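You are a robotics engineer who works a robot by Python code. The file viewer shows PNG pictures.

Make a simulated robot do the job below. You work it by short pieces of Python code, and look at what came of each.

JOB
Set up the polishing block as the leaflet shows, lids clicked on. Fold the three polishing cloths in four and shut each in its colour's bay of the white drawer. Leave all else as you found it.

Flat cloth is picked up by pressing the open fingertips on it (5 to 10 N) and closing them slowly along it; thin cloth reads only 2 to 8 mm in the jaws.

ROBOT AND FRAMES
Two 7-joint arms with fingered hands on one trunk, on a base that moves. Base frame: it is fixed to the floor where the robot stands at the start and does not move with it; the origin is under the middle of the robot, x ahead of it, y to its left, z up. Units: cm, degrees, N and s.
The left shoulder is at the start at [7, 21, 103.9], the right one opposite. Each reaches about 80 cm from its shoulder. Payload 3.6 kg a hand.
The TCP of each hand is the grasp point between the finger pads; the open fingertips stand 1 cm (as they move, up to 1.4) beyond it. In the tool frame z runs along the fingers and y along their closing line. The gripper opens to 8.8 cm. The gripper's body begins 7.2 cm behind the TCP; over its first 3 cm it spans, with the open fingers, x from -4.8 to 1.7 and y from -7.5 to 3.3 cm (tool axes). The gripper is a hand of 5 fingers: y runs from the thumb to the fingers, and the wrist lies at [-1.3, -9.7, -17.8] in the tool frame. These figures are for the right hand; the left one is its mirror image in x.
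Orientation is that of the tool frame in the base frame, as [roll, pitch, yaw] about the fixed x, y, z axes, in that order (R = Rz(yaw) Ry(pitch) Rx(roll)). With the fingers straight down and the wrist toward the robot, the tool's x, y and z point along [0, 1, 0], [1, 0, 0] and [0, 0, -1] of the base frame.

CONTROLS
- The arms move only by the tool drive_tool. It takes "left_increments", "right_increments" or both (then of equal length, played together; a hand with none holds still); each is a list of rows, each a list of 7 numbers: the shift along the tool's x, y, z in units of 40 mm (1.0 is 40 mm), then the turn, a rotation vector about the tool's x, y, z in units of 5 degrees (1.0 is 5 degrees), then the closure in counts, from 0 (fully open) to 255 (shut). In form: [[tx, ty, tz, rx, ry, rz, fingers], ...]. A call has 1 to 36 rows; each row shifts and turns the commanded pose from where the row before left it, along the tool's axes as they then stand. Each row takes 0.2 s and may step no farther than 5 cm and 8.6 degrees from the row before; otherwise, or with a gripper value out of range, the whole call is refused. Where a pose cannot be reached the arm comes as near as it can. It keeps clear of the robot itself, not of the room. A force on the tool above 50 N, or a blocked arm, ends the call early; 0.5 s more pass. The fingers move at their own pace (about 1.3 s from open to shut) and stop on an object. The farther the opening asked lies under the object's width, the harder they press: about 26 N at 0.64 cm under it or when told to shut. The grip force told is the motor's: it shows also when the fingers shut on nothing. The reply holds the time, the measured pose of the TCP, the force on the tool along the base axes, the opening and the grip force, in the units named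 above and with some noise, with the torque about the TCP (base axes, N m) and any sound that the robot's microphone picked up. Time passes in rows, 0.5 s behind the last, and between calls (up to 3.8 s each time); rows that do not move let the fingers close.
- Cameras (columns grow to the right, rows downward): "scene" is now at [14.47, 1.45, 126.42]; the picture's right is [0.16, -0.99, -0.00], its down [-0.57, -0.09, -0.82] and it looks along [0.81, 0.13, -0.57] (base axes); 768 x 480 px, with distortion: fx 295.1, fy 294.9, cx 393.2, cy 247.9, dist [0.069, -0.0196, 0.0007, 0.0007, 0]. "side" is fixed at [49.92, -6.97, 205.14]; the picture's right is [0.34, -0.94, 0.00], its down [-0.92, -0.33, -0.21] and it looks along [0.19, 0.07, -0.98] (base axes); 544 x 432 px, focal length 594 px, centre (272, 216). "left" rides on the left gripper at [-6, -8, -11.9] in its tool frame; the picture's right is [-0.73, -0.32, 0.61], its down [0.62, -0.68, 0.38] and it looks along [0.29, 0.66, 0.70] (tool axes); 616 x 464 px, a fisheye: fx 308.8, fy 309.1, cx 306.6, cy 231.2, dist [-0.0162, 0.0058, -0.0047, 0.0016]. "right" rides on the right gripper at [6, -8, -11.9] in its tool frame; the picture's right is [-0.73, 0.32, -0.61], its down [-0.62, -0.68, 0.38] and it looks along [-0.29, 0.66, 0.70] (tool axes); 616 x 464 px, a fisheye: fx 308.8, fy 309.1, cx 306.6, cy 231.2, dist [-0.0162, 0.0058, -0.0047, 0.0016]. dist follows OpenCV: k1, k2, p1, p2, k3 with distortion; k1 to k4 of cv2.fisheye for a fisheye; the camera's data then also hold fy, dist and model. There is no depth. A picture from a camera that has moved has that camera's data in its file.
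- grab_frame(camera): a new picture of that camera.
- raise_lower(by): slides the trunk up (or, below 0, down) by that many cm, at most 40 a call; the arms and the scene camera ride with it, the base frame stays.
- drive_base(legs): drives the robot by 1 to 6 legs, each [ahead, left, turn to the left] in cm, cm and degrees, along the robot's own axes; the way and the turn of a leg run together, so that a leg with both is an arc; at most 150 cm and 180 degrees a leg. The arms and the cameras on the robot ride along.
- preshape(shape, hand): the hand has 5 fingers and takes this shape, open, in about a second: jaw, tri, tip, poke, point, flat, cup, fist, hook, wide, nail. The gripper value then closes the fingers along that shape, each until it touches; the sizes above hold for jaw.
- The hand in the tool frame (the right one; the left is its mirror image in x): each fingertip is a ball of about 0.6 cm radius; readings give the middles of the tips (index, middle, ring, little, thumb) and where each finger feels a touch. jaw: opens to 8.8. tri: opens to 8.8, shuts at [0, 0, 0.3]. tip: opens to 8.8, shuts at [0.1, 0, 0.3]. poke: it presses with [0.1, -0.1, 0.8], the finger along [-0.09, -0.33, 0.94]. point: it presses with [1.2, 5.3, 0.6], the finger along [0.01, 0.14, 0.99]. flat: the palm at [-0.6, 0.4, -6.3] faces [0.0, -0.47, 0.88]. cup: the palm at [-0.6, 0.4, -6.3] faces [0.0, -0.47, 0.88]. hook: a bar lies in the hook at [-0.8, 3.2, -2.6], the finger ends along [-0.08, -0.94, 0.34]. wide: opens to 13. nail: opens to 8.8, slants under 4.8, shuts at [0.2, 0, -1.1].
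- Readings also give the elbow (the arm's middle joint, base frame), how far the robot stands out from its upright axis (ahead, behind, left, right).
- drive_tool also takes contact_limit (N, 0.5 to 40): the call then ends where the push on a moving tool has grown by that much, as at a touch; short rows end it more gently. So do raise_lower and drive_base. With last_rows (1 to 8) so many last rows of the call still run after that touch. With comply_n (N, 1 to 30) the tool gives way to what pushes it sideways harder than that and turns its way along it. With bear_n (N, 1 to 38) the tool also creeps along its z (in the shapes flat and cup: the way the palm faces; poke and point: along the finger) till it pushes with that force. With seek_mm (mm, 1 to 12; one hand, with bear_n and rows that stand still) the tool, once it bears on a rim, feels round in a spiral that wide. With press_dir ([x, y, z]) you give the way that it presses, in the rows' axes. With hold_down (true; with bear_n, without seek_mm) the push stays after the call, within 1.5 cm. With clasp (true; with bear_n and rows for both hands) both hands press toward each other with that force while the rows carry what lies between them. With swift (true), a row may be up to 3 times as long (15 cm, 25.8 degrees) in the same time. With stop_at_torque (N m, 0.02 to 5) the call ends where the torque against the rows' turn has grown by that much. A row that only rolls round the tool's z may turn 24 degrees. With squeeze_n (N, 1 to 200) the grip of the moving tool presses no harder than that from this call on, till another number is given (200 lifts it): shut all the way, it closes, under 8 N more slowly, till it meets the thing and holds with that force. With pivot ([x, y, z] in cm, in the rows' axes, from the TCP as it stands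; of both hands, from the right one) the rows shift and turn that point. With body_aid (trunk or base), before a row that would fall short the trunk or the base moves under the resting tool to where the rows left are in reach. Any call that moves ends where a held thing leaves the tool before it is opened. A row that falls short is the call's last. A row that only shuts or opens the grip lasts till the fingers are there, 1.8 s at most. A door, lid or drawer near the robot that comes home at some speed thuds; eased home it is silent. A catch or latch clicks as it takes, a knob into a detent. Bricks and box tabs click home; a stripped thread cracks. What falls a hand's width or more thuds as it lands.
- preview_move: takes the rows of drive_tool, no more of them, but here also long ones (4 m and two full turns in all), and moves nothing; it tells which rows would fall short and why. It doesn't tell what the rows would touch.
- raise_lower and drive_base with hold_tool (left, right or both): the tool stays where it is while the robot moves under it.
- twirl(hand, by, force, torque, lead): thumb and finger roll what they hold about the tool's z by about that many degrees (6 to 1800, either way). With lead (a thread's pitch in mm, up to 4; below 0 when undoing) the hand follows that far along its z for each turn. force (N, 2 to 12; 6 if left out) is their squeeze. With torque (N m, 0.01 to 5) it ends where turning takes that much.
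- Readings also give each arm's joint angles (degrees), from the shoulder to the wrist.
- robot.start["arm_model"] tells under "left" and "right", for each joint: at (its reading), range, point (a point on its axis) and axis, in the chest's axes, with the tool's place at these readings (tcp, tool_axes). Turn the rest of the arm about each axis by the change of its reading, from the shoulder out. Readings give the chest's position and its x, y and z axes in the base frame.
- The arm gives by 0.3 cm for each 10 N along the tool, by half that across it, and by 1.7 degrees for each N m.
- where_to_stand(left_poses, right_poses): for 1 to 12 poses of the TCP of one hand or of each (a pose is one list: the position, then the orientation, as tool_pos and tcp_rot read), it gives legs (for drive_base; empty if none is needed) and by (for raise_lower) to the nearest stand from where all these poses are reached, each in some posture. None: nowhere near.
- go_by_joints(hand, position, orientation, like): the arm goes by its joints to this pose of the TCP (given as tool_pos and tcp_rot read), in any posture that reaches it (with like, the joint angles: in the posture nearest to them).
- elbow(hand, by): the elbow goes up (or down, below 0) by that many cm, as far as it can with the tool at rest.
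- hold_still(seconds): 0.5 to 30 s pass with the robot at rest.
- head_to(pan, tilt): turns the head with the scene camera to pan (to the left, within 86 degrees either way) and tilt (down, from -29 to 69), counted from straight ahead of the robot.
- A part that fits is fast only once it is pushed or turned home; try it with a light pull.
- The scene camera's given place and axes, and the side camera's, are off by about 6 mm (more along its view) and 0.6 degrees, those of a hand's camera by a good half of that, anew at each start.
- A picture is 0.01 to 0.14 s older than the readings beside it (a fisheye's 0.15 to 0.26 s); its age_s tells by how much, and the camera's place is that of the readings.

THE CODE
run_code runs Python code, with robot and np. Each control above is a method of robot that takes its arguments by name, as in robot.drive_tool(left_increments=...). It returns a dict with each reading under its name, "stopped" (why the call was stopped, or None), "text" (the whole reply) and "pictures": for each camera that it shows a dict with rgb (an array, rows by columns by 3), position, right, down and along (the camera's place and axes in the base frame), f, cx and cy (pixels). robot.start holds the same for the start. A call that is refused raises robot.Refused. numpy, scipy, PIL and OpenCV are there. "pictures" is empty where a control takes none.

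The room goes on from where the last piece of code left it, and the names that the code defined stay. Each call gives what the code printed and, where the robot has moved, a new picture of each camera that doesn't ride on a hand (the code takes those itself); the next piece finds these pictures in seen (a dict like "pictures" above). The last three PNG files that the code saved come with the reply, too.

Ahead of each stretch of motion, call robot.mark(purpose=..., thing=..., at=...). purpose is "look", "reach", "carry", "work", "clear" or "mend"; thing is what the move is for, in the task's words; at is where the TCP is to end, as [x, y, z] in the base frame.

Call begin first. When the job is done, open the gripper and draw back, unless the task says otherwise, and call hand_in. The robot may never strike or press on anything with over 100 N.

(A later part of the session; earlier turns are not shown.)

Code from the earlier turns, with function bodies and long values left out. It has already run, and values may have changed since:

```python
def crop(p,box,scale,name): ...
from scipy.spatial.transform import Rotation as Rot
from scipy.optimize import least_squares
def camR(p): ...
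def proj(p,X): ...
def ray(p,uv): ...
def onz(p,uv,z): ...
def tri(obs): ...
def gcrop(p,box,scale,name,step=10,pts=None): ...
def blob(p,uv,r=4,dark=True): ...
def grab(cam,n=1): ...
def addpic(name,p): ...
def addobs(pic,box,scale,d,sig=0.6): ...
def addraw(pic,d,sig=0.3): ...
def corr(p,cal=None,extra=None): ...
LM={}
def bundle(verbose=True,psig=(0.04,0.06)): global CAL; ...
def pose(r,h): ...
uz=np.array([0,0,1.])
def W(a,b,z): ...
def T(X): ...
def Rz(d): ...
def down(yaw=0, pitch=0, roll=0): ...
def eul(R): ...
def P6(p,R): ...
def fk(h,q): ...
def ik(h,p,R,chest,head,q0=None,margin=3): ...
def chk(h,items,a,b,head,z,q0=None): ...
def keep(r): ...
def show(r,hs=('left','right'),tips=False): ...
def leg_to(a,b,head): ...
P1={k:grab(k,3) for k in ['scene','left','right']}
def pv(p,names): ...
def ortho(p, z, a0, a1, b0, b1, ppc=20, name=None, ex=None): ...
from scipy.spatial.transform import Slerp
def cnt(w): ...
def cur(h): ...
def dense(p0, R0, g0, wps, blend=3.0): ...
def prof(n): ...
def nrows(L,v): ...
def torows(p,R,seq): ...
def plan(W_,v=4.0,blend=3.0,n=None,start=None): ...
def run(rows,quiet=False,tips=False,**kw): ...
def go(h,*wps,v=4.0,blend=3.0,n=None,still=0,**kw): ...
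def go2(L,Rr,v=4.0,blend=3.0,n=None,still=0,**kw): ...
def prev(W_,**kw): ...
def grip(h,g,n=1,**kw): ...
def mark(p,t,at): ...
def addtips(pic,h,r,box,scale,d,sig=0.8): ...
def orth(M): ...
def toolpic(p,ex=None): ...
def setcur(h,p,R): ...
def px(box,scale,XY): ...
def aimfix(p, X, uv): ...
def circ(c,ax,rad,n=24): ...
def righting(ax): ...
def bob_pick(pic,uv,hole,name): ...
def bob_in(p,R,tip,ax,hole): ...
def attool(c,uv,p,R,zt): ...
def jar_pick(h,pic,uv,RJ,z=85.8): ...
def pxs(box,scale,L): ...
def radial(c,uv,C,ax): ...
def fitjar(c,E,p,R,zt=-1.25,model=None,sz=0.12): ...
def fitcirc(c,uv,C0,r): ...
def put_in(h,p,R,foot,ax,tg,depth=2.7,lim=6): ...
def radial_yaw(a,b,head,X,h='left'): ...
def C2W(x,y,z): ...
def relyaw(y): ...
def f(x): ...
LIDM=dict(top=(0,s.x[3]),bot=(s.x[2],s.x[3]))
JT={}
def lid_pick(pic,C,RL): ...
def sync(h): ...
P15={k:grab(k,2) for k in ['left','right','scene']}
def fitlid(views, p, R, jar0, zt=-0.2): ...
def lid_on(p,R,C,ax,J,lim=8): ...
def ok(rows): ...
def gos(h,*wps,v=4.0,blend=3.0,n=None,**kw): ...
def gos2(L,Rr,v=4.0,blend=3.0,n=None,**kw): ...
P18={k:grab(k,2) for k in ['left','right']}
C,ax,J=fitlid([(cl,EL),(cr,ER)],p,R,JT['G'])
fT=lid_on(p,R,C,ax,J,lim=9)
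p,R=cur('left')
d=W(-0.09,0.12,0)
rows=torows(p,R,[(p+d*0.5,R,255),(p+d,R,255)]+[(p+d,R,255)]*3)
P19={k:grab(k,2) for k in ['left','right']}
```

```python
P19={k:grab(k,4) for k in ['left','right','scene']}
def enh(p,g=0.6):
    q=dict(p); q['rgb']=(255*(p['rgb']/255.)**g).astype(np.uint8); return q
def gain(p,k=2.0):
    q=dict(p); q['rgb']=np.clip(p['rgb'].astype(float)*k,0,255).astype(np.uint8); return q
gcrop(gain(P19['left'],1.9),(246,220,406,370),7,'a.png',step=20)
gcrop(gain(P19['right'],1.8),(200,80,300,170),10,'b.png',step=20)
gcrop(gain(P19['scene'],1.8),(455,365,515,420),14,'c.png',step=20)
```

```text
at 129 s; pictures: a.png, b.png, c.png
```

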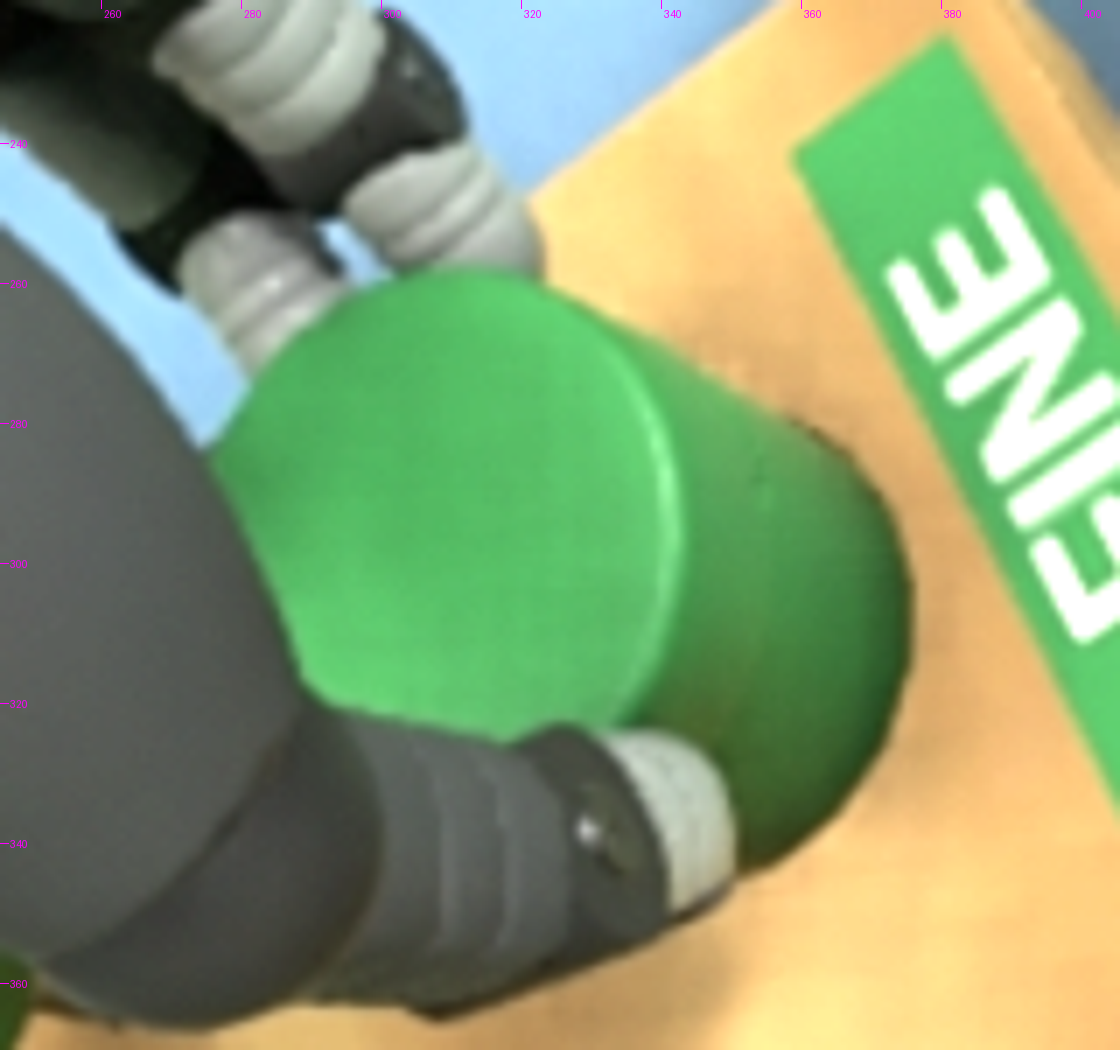

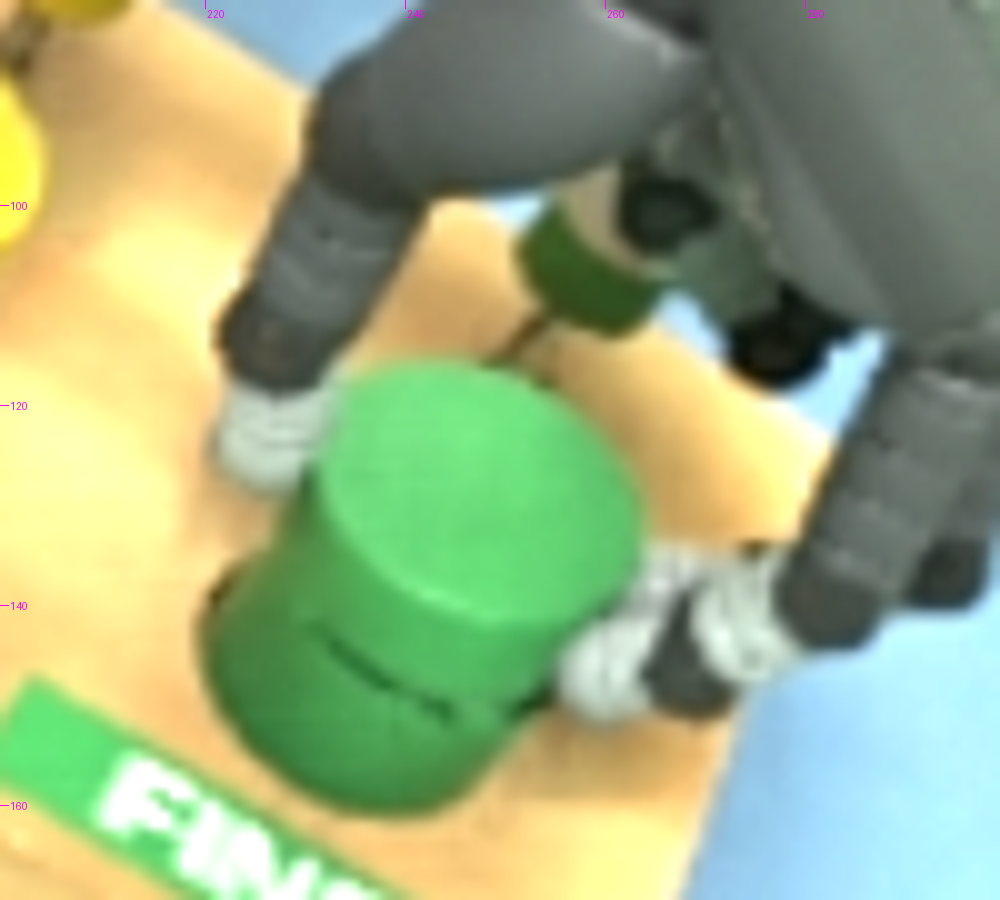

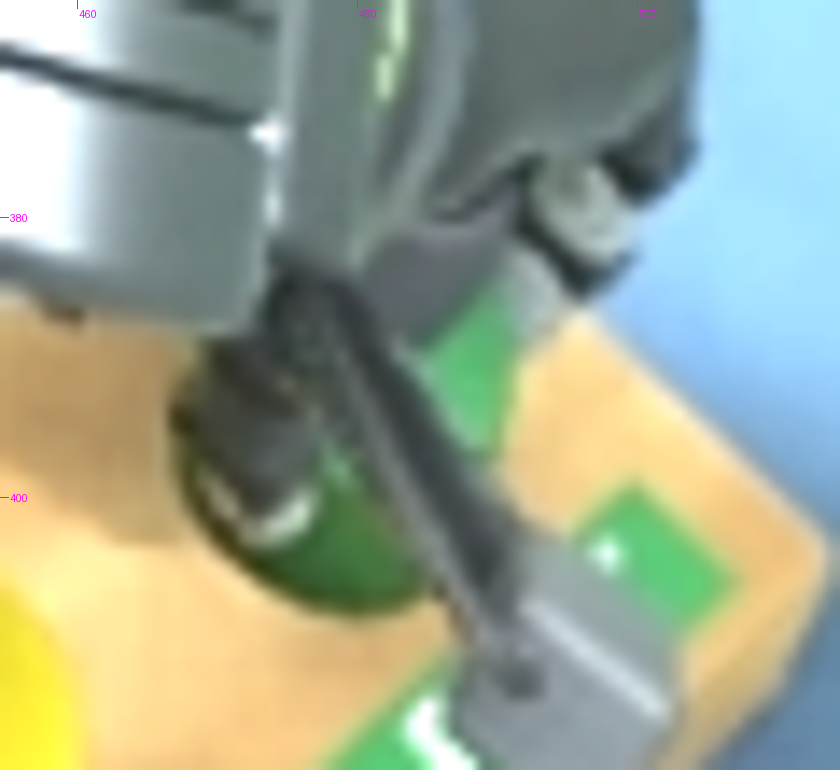

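```python
cl,cr=corr(P19['left']),corr(P19['right']); p,R=toolpic(P19['left'])
B=(246,220); EL=dict(top=pxs(B,7,[(210,450),(260,365),(340,300),(410,272),(470,266),(545,287),(615,345),(665,430),(684,530),(672,625),(640,690),(610,730)]))
B=(200,80); ER=dict(top=pxs(B,10,[(318,460),(345,395),(400,363),(450,360),(530,385),(600,440),(643,520),(625,585),(570,615),(510,622),(440,602),(375,560),(335,510)]),bot=pxs(B,10,[(310,618),(350,655),(400,682),(460,703),(510,708),(550,695)]))
C,ax,J_=fitlid([(cl,EL),(cr,ER)],p,R,JT['G'],zt=-0.5)
print('top',T(C))
# the jar's body where it enters the well, in the same pictures
print(T(fitcirc(cl,pxs((246,220),7,[(850,455),(895,520),(915,610),(900,715),(850,800),(780,862),(740,882)]),LM['w2'],1.98)))
print(T(fitcirc(cr,pxs((200,80),10,[(197,630),(210,700),(255,762),(320,805),(390,820),(450,800)]),LM['w2'],1.98)))
cl0=corr(P18['left']); print('before',T(fitcirc(cl0,pxs((246,220),7,[(930,495),(978,565),(1000,655),(983,755),(935,835),(870,890),(820,905)]),LM['w2'],1.98)))
cr0=corr(P18['right']); print('before',T(fitcirc(cr0,pxs((200,80),10,[(195,630),(208,700),(253,762),(320,803),(390,818),(450,798)]),LM['w2'],1.98)))
```

```text
in hand [ 0.11 -0.77 -0.76  0.02  0.07] shift [-0.03  0.02 -0.09] rms 1.07 rim [ 63.05 -31.14  88.24] axis [ 0.03 -0.12 -0.99] jar [ 63.26 -31.39  88.25] tool [ 62.93 -31.79  88.8 ]
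top [ 63.02 -30.99  89.53]
[ 63.05 -31.27  85.61]
[ 63.29 -31.19  85.61]
before [ 63.25 -31.31  85.61]
before [ 63.29 -31.23  85.61]
at 129 s; pictures: none, as the robot has not moved
```

```python
mark('mend','green lid',JT['G']+[0,0,1.5])
rim=C+ax*1.3; fT=R.T@(rim-p); R2=righting(ax)@R
tg=W(63.07,-31.33,88.25+0.8)
p2=tg-R2@fT
Rm=Slerp([0,1],Rot.from_matrix([R,R2]))(0.5).as_matrix()
seq=[(p+[0,0,0.7],R,255),((p+p2)/2+[0,0,0.7],Rm,255),(p2+[0,0,0.35],R2,255)]
r=run({'left':torows(p,R,seq)},squeeze_n=20,tips=True)
P20={k:grab(k,3) for k in ['left','right']}
gcrop(gain(P20['left'],1.7),(246,220,406,370),7,'a.png',step=20)
gcrop(gain(P20['right'],1.6),(200,80,300,170),10,'b.png',step=20)
```

```text
t 130.3 stopped None
  left T [ 63.02 -31.95  89.13] rot [ 4.4  2.7 88.1] F [-0.19  0.38  0.  ] M [-0.02 -0.   -0.02] w 3.01 gf 14.1 q [81.9, 8.4, -105.3, 87.7, 56.5, -49.7, 52.5]
   tips [[-0.77, 1.82, 0.3], [0.81, 2.03, 0.31], [2.06, -0.34, -5.51], [3.09, -0.53, -5.97], [0.05, -2.68, 0.19]]
  > left_touch: [[-0.63, 1.51, 0.42], [0.71, 1.8, 0.41], -, -, [0.16, -2.38, 0.17]]
  > left joints allow a turn about the tool's z of: [90.0, -80.0]
at 130 s; pictures: scene, side, a.png, b.png
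```

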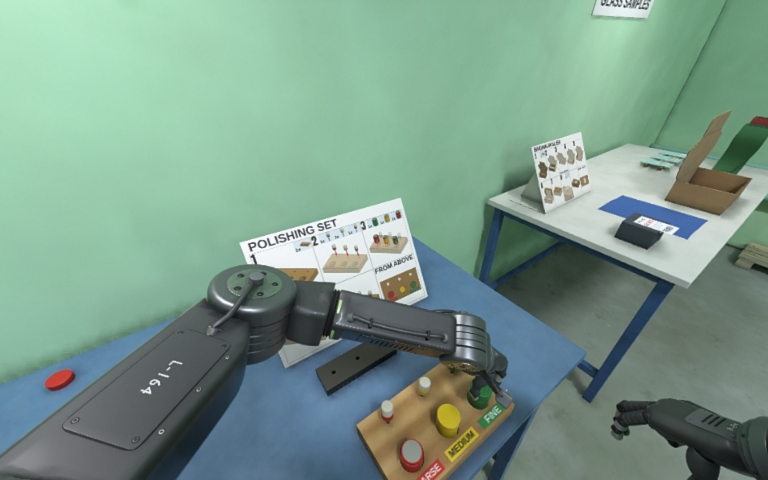

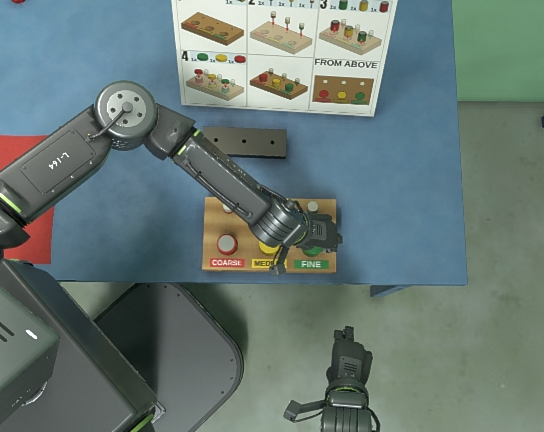

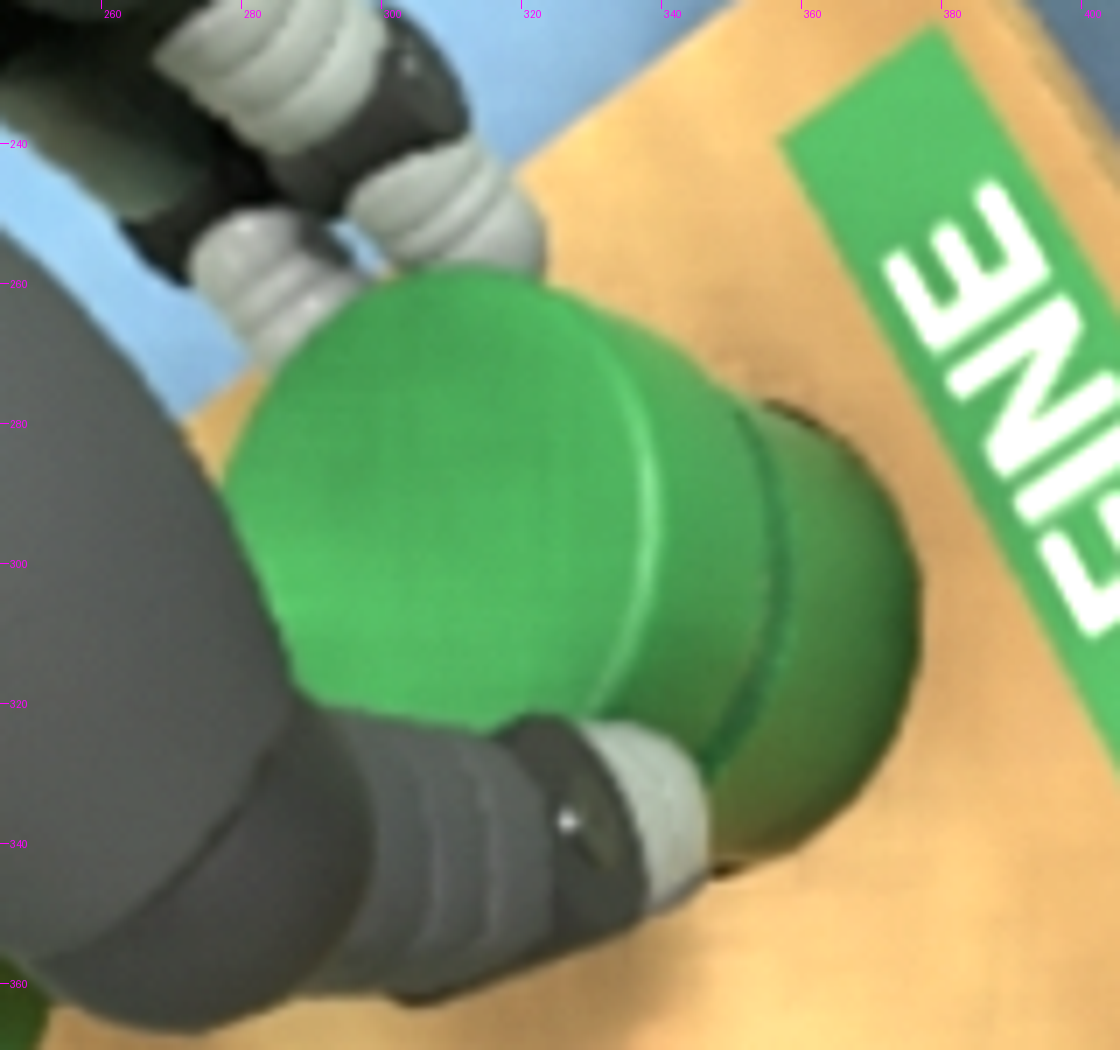

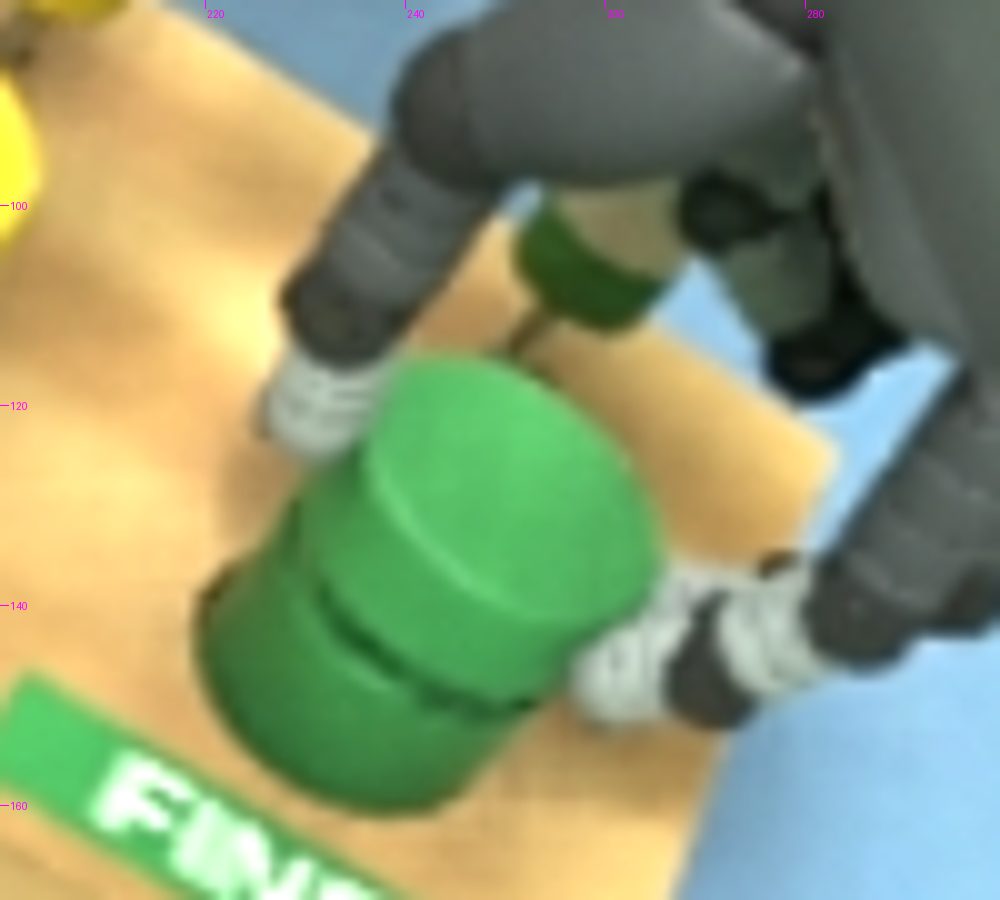

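```python
cl,cr=corr(P20['left']),corr(P20['right']); p,R=toolpic(P20['left'])
B=(246,220); EL=dict(top=pxs(B,7,[(222,490),(255,400),(310,330),(400,275),(470,263),(545,290),(610,355),(650,440),(662,520),(650,610),(620,680),(595,715)]),bot=pxs(B,7,[(735,410),(760,480),(772,560),(763,640),(735,710),(705,755)]),sh=pxs(B,7,[(775,460),(795,560),(788,650),(760,720),(720,775)]))
B=(200,80); ER=dict(top=pxs(B,10,[(365,450),(385,385),(440,354),(500,362),(570,400),(630,470),(663,550),(640,600),(570,627),(500,607),(440,565),(390,510)]),bot=pxs(B,10,[(300,530),(320,585),(365,635),(420,680),(480,703),(530,700)]),sh=pxs(B,10,[(278,560),(300,630),(350,685),(420,727),(480,738)]))
fitlid([(cl,EL)],p,R,JT['G'],zt=-0.6)
C,ax,J=fitlid([(cl,EL),(cr,ER)],p,R,JT['G'],zt=-0.6)
print(T(fitcirc(cl,pxs((246,220),7,[(850,450),(900,515),(922,605),(906,705),(858,790),(790,850),(740,866)]),LM['w2'],1.98)))
pts=np.vstack([circ(C,ax,2.05,36),circ(C+1.3*ax,ax,2.05,36),circ(J-uz*.6,uz,1.96,36)])
gcrop(gain(P20['left'],1.7),(246,220,406,370),7,'a.png',step=20,pts=proj(cl,pts))
gcrop(gain(P20['right'],1.6),(200,80,300,170),10,'b.png',step=20,pts=proj(cr,pts))
```

```text
in hand [ 0.16 -0.67 -0.63 -0.09  0.03] shift [] rms 0.76 rim [ 62.92 -31.25  88.59] axis [-0.11  0.05 -0.99] jar [ 63.12 -31.41  88.25] tool [ 62.9  -31.93  89.19]
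in hand [ 0.16 -0.64 -0.62 -0.04  0.02] shift [ 0.14  0.11 -0.04] rms 1.22 rim [ 62.98 -31.26  88.56] axis [-0.06  0.06 -1.  ] jar [ 63.13 -31.4   88.25] tool [ 62.9  -31.93  89.19]
[ 63.03 -31.27  85.61]
at 130 s; pictures: a.png, b.png
```

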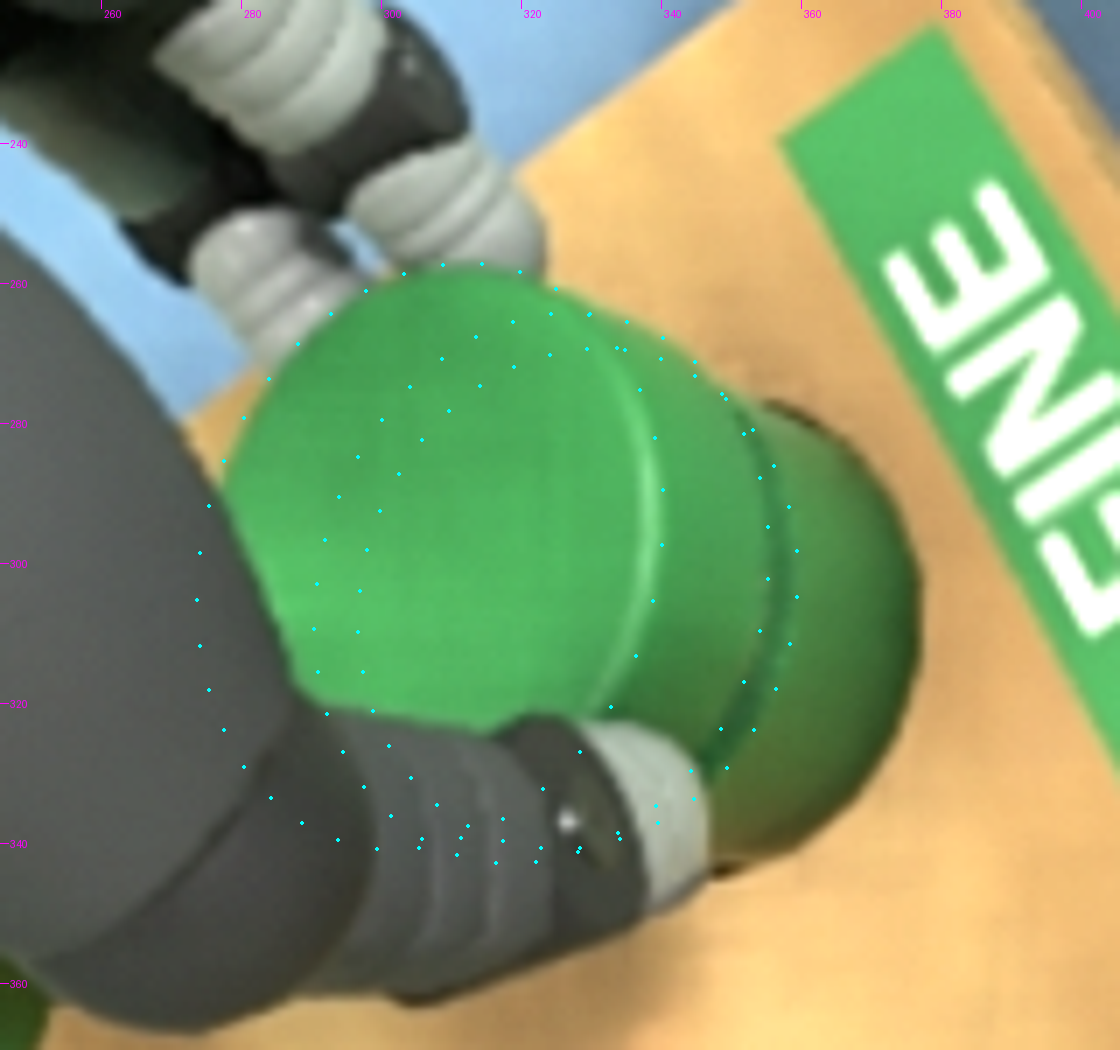

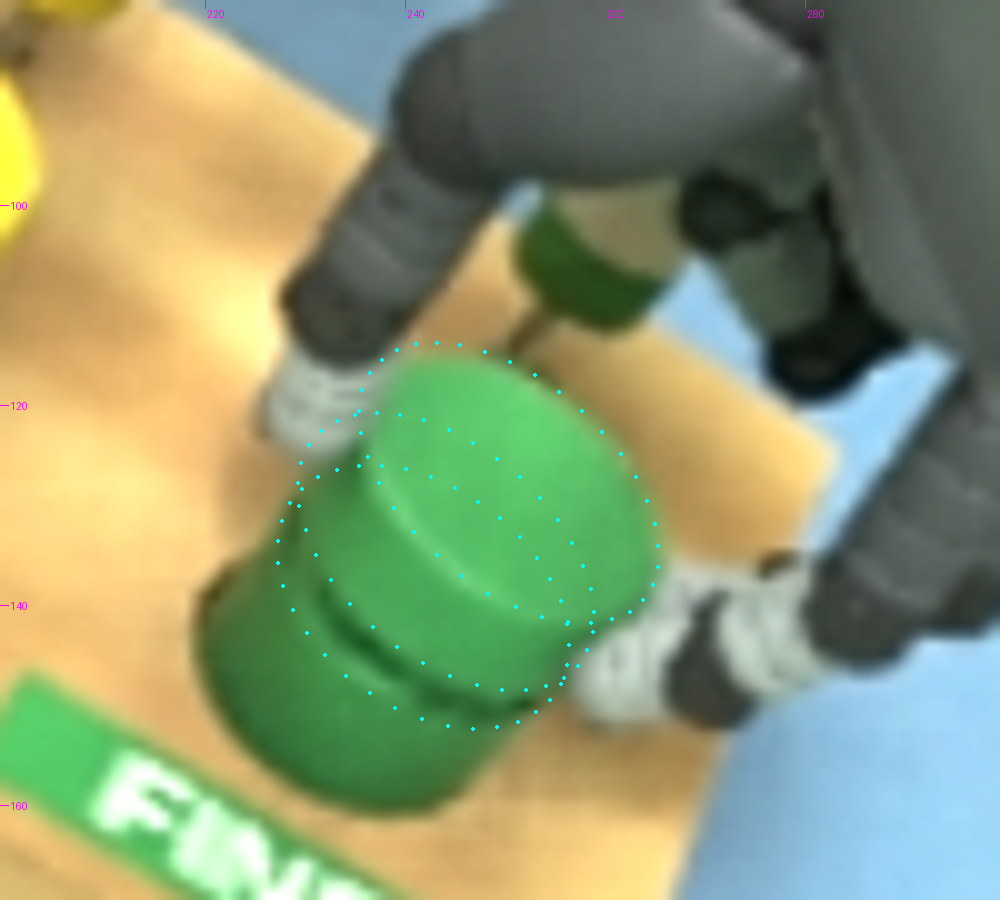

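```python
def lid_on(p,R,C,ax,J,lim=9,hov=0.45):
    rim=C+ax*1.3; fT=R.T@(rim-p); R2=righting(ax)@R; base=J-R2@fT
    Rm=Slerp([0,1],Rot.from_matrix([R,R2]))(0.55).as_matrix(); top=base+[0,0,hov]
    seq=[(p*0.45+0.55*top,Rm,255),(top,R2,255),(top,R2,255)]+[(base-[0,0,z],R2,255) for z in (-0.3,-0.15,0,0.15,0.3,0.5,0.7,0.9,1.1,1.3)]
    r=run({'left':torows(p,R,seq)},contact_limit=lim)
    print('rim below jar top',J[2]-(cur('left')[0]+cur('left')[1]@fT)[2]); return fT
ax=T(ax); ax=W(-0.075,0.055,-1); ax/=np.linalg.norm(ax)
C2=W(62.96,-31.26,88.57)-ax*1.3
fT=lid_on(p,R,C2,ax,J,lim=9)
P21={k:grab(k,2) for k in ['left','right']}
gcrop(gain(P21['left'],1.7),(246,220,406,370),5,'a.png',step=20)
gcrop(gain(P21['right'],1.6),(200,80,300,170),8,'b.png',step=20)
```

```text
t 132.6 stopped stopped in row 9 (left hand): the force on the tool changed by as much as was asked; the commanded pose now lies on the row's line, as far along as the tool got
  left T [ 63.18 -31.93  89.17] rot [-1.2  3.6 88. ] F [-0.21  1.24  2.7 ] M [ 0.04 -0.    0.03] w 3.03 gf 19.9 q [82.1, 7.9, -106.9, 89.8, 48.8, -51.1, 57.7]
  > left_touch: [[-0.62, 1.5, 0.43], [0.59, 1.76, 0.29], -, -, [-0.01, -2.42, 0.22]]
  > left joints allow a turn about the tool's z of: [90.0, -80.0]
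  > stopped in row 9 (left hand): the force on the tool changed by as much as was asked; the commanded pose now lies on the row's line, as far along as the tool got
rim below jar top -0.2690718860780805
at 133 s; pictures: scene, side, a.png, b.png
```

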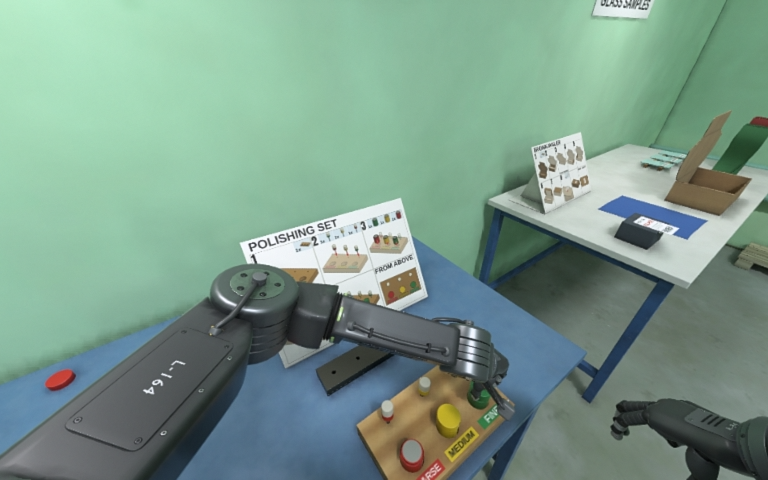

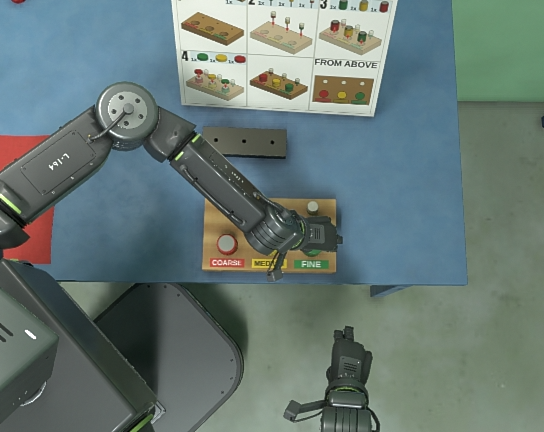

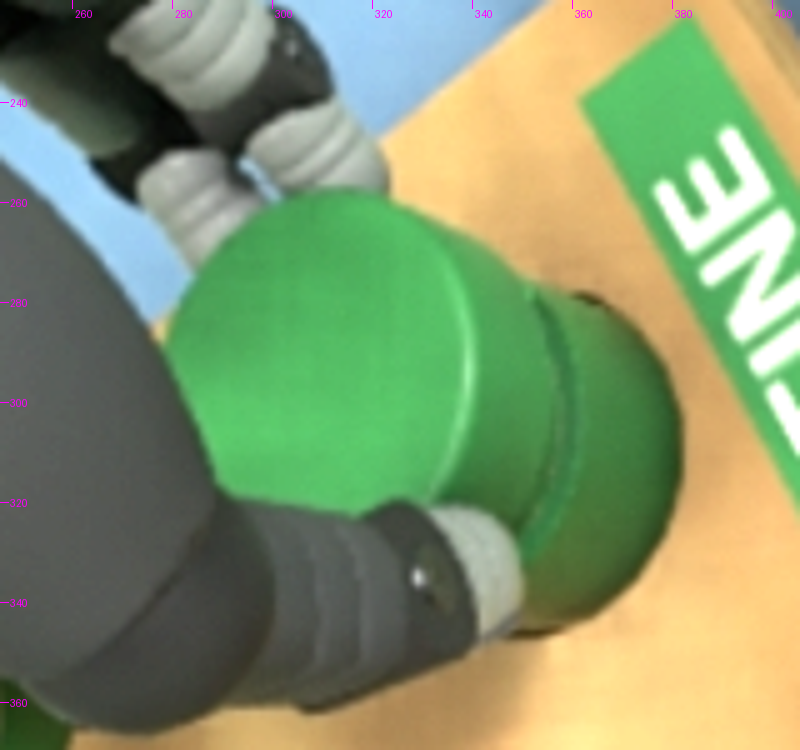

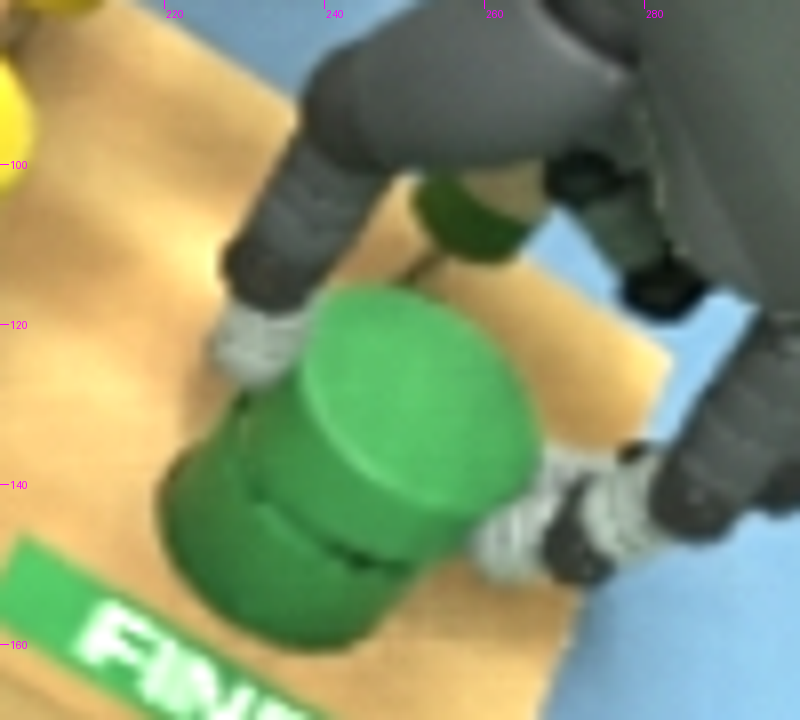

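```python
P21={k:grab(k,5) for k in ['left','right']}
gcrop(gain(P21['left'],1.7),(266,245,396,360),9,'a.png',step=20)
gcrop(gain(P21['right'],1.6),(212,105,282,170),15,'b.png',step=20)
gcrop(gain(P17b if 'P17b' in dir() else P15['right'],1.6),(212,105,282,170),15,'c.png',step=20)
```

```text
at 133 s; pictures: a.png, b.png, c.png
```

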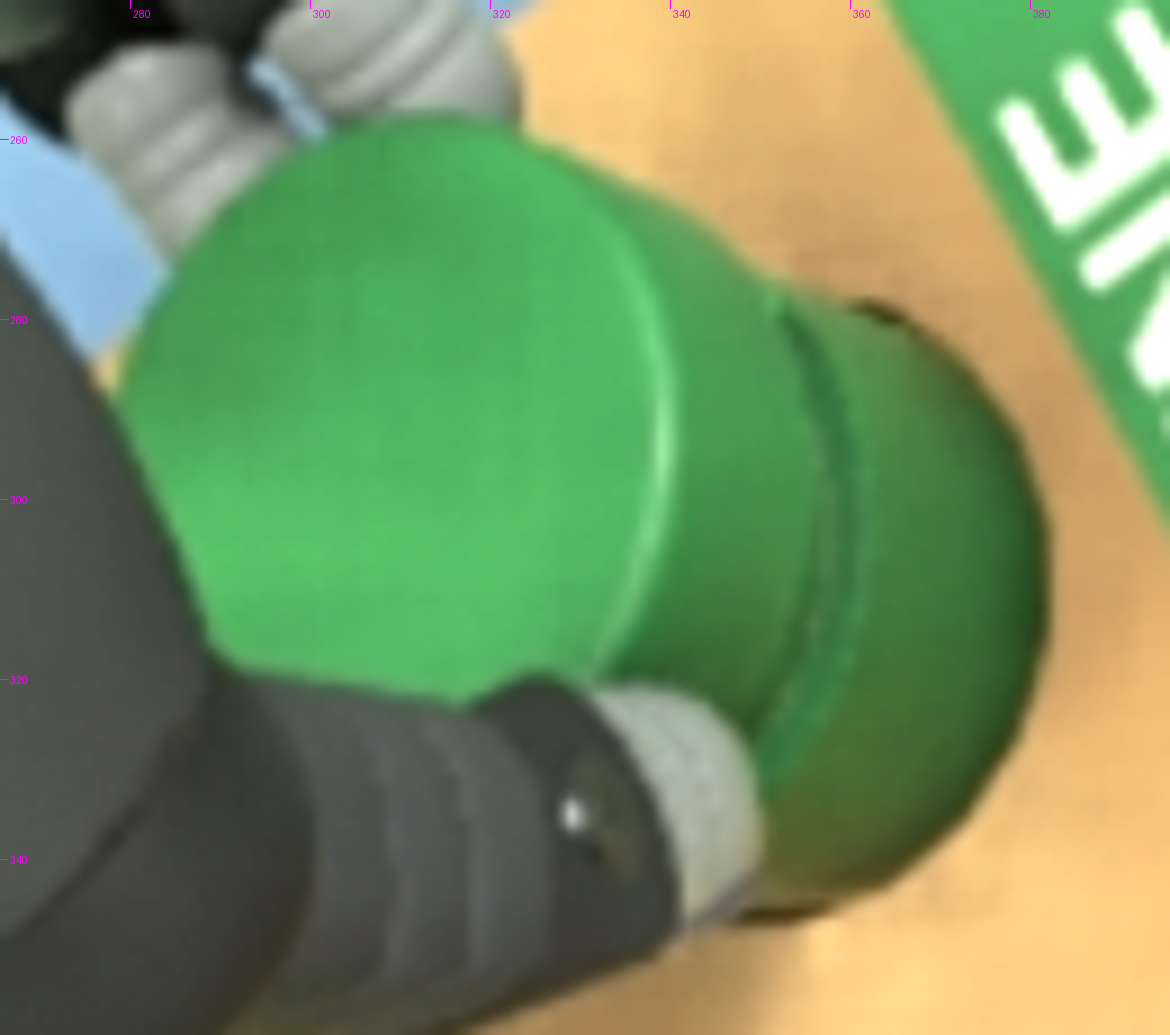

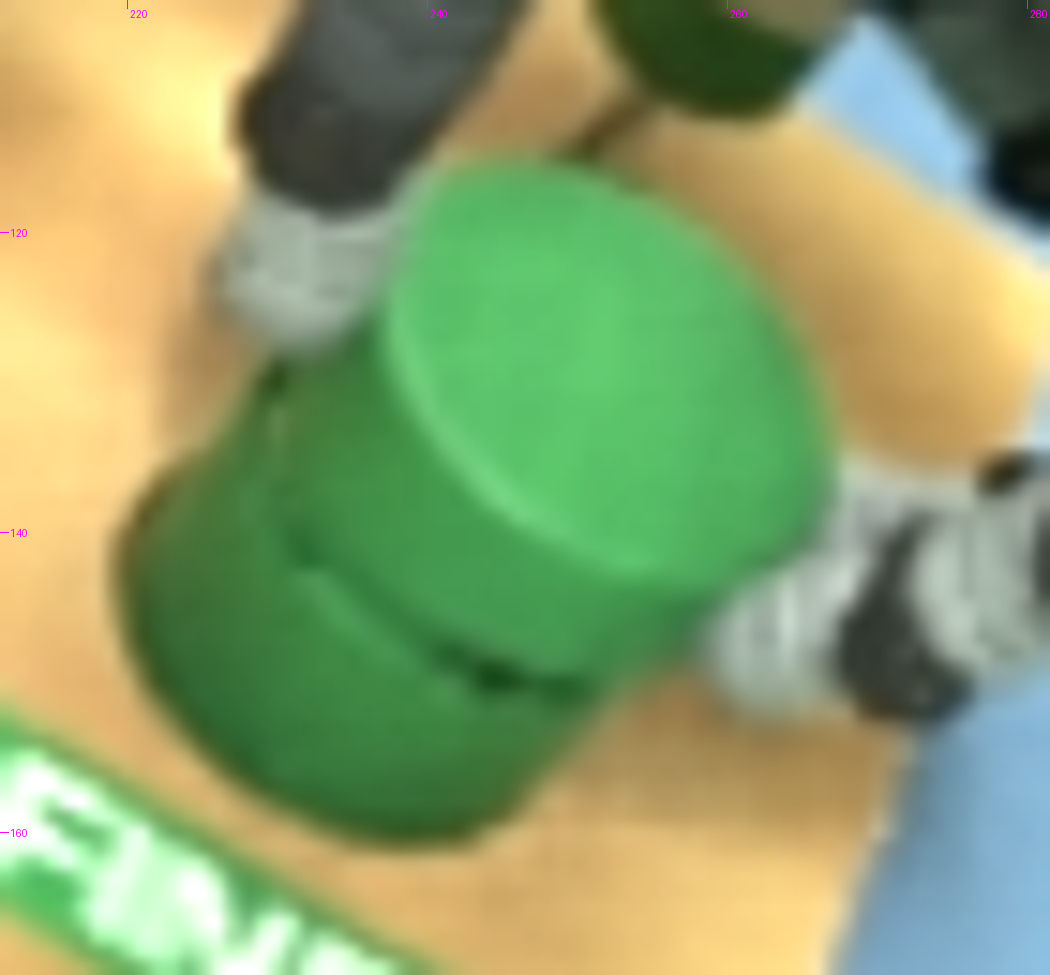

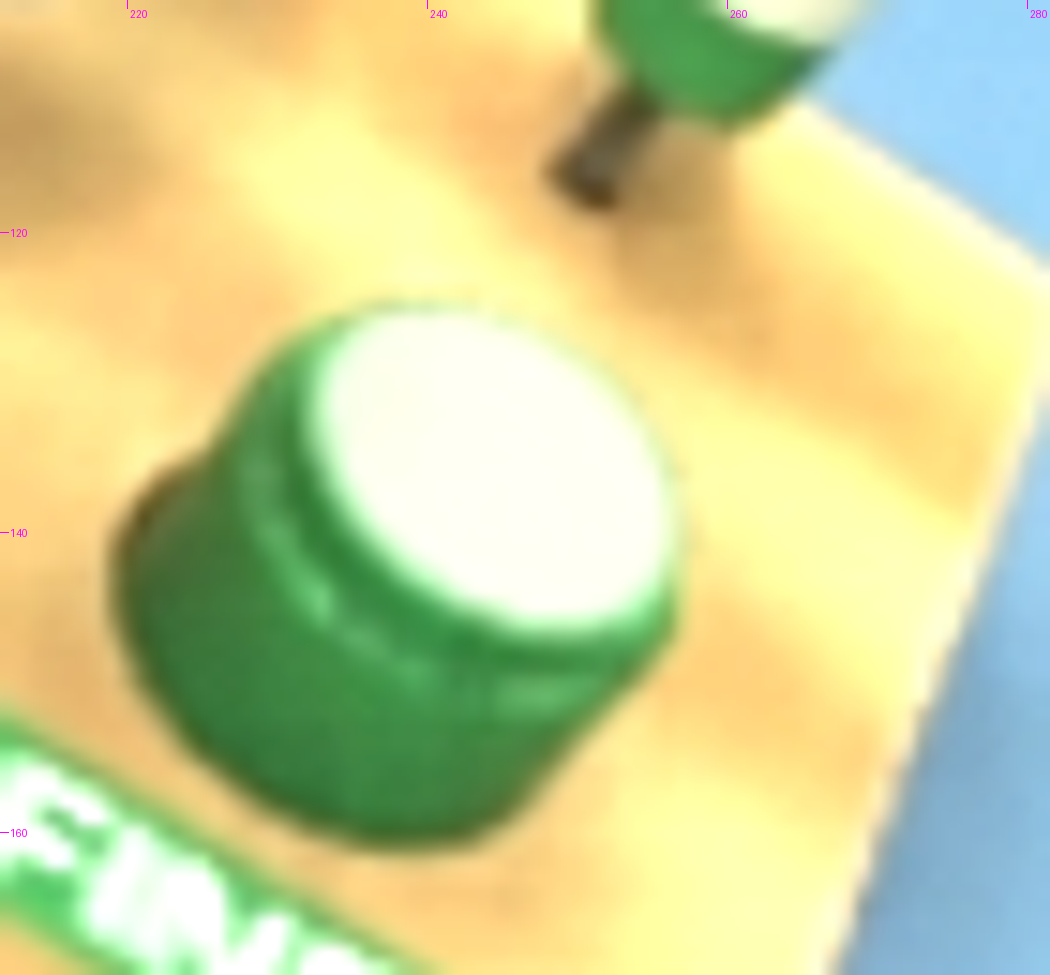

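```python
cl,cr=corr(P21['left']),corr(P21['right']); p,R=toolpic(P21['left'])
BL=(266,245); BR=(212,105)
EL=dict(top=pxs(BL,9,[(115,400),(150,300),(215,215),(300,148),(370,120),(440,111),(510,130),(580,180),(640,270),(675,380),(680,460),(660,560),(625,645),(595,688)]),bot=pxs(BL,9,[(775,300),(808,380),(828,480),(822,580),(795,670),(757,735)]),sh=pxs(BL,9,[(845,390),(872,500),(865,620),(835,710),(785,790)]))
ER=dict(top=pxs(BR,15,[(383,310),(400,230),(450,172),(520,155),(600,170),(700,225),(780,320),(830,430),(835,490),(800,550),(730,583),(650,585),(560,558),(480,500),(415,415)]),bot=pxs(BR,15,[(280,400),(285,490),(320,555),(380,615),(450,655),(520,678),(590,685)]),sh=pxs(BR,15,[(238,470),(255,550),(305,620),(380,675),(460,710),(550,715)]))
wl=fitcirc(cl,pxs(BL,9,[(865,298),(910,315),(1020,440),(1053,570),(1020,745),(960,828),(880,892),(775,926)]),LM['w2'],2.08)
wr=fitcirc(cr,pxs(BR,15,[(190,460),(140,495),(110,570),(135,690),(200,770),(300,835),(410,855),(490,835)]),LM['w2'],2.08)
print('well',T(wl),T(wr))
cr['position']=cr['position']+wl-wr
print('jar',T(fitcirc(cl,EL['sh'],JT['G']-[0,0,.6],1.96)),T(fitcirc(cr,ER['sh'],JT['G']-[0,0,.6],1.96)))
c15=corr(P15['right']); c15['position']=c15['position']+wl-fitcirc(c15,pxs(BR,15,[(190,460),(138,495),(108,570),(133,690),(200,772),(300,838),(410,857),(490,837)]),LM['w2'],2.08)
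print('jar top earlier',T(onz(c15,px(BR,15,(495,465)),88.25)))
C,ax,J=fitlid([(cl,EL),(cr,ER)],p,R,JT['G'],zt=-0.6)
def f(x):
    a=np.array([x[3],x[4],-1]); a/=np.linalg.norm(a)
    return np.concatenate([radial(c,E[k],x[:3]+a*LIDM[k][0],a)-2.05 for c,E in ((cl,EL),(cr,ER)) for k in LIDM])
s=least_squares(f,[*C,0,0]); a=np.array([s.x[3],s.x[4],-1]); a/=np.linalg.norm(a); print('top',T(s.x[:3]),'axis',T(a),'rim',T(s.x[:3]+1.3*a),np.sqrt(np.mean(s.fun**2)))
```

```text
well [ 63.25 -31.37  85.61] [ 63.27 -31.28  85.61]
jar [ 63.25 -31.35  87.65] [ 63.04 -31.44  87.65]
jar top earlier [ 63.16 -31.46  88.25]
in hand [ 0.05 -0.76 -0.77 -0.04 -0.02] shift [ 0.22  0.26 -0.06] rms 1.54 rim [ 63.13 -31.35  88.55] axis [ 0.02  0.05 -1.  ] jar [ 63.26 -31.33  88.25] tool [ 63.13 -32.15  89.04]
top [ 63.23 -31.63  89.54] axis [ 0.05  0.04 -1.  ] rim [ 63.29 -31.58  88.24] 0.08860535588337383
at 133 s; pictures: none, as the robot has not moved
```

```python
p,R=cur('left'); d=W(0.0,0.16,0)
seq=[(p+[0,0,0.25]+d*0.3,R,255),(p+[0,0,0.25]+d,R,255),(p+[0,0,0.2]+d,R,255)]+[(p+d-[0,0,z],R,255) for z in (0,0.15,0.3,0.5,0.7,0.9,1.1,1.3)]
r=run({'left':torows(p,R,seq)},contact_limit=9)
P22={k:grab(k,3) for k in ['left','right']}
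gcrop(gain(P22['left'],1.7),(266,245,396,360),7,'a.png',step=20)
gcrop(gain(P22['right'],1.6),(212,105,282,170),12,'b.png',step=20)
```

```text
t 135.5 stopped stopped in row 11 (left hand): the force on the tool changed by as much as was asked; the commanded pose now lies on the row's line, as far along as the tool got
  left T [ 63.16 -31.83  88.47] rot [-1.3  3.5 88.1] F [-0.28  0.41  2.5 ] M [ 0.02 -0.05 -0.04] w 3.02 gf 20.3 q [81.1, 8.0, -106.8, 89.6, 47.8, -51.0, 57.8]
  > left_touch: [[-0.67, 1.42, 0.31], [0.71, 1.68, 0.26], -, -, [0.0, -2.41, 0.31]]
  > left joints allow a turn about the tool's z of: [90.0, -80.0]
  > heard: snap
  > stopped in row 11 (left hand): the force on the tool changed by as much as was asked; the commanded pose now lies on the row's line, as far along as the tool got
at 135 s; pictures: scene, side, a.png, b.png
```

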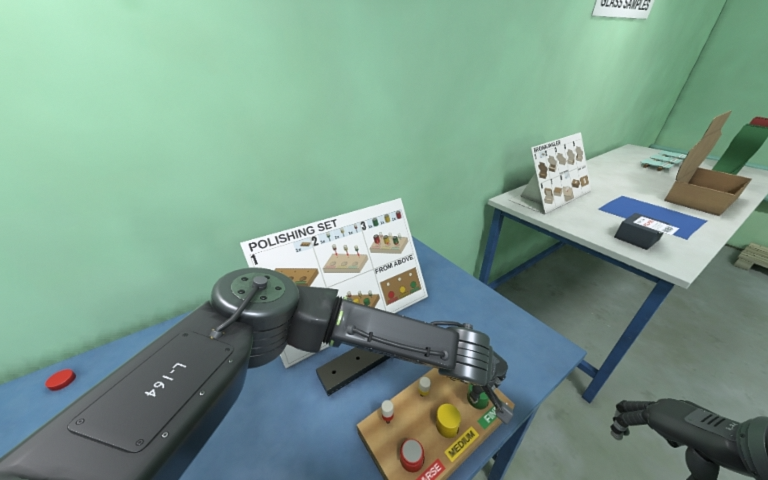

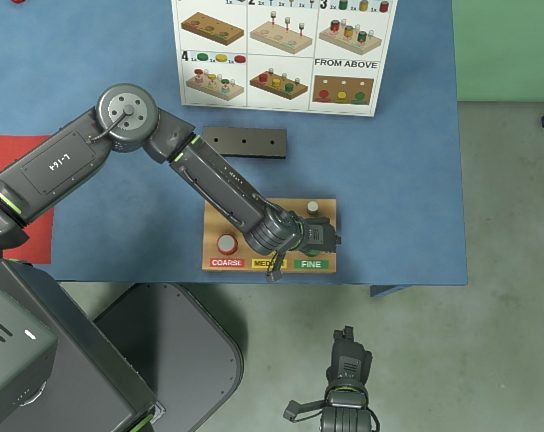

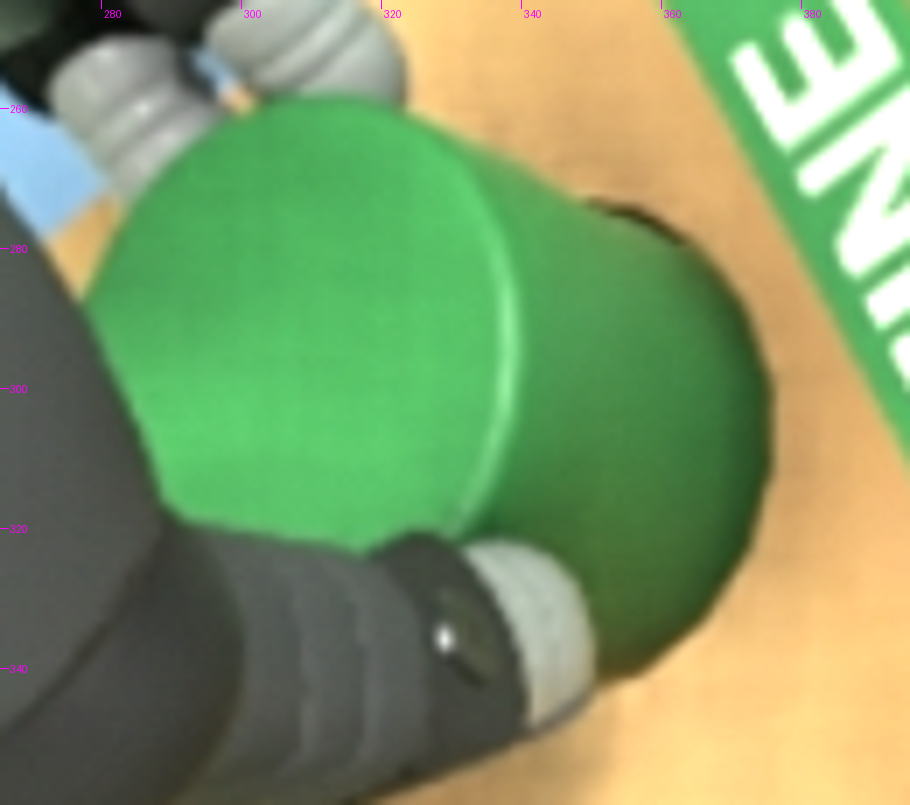

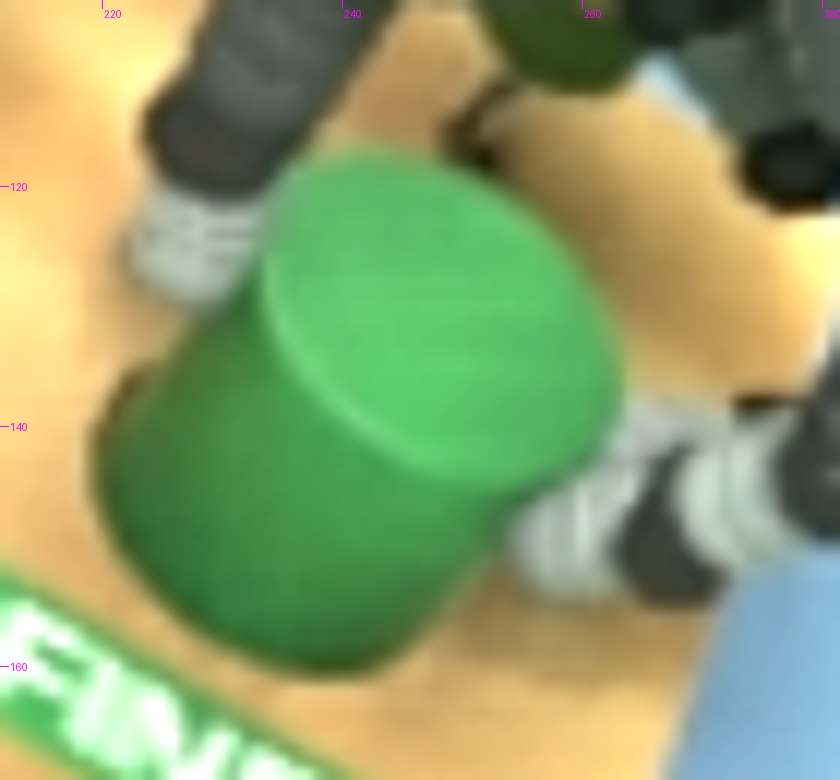

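```python
cs=corr(seen['scene']|{'cam':'scene'})
X,e=tri([(cs,(59.8,378.3)),(corr(P1['scene']),px((270,220),4,(153,97)))]); print(T(X),e,T(onz(cs,(59.8,378.3),83.55)),T(onz(corr(P1['scene']),px((270,220),4,(153,97)),83.55)))
lR=W(120.9,34.5,83.3)
RLR=down(7)
p,R=cur('left')
wp=[(p+[0,0,7.3],None,None),(W(76,-16,95.5),down(-65),cnt(6.6)),(W(93,5,95),down(-32),None),(lR+W(-4,-3,8),RLR,None),(lR+[0,0,3.5],RLR,None)]
ok(plan({'left':wp+[(lR,None,None)]},4.5,5))
mark('clear','green lid',p+[0,0,7])
r=grip('left',cnt(6.0),1,quiet=True)
mark('reach','red lid',lR)
r=gos('left',*wp,v=4.5,blend=5)
P23={k:grab(k,2) for k in ['left','right']}
gcrop(P23['left'],(246,210,446,390),6,'a.png',step=20)
gcrop(P23['right'],(60,40,300,200),4,'b.png',step=20)
```

```text
[118.39  33.23  85.49] [array([-0.1,  0.2]), array([ 0.1, -0.1])] [120.78  34.25  83.55] [121.06  34.65  83.55]
t 143.4 stopped None
  left T [120.84  34.56  86.67] rot [ 0. -0. -7.] F [ 0.54  0.03 -0.6 ] M [-0.   -0.01 -0.02] w 6.44 gf 0.0 q [71.4, 73.9, -113.2, 38.2, 107.0, -25.8, 21.5]
  > left joints allow a turn about the tool's z of: [0.0, -40.0]
at 143 s; pictures: scene, side, a.png, b.png
```

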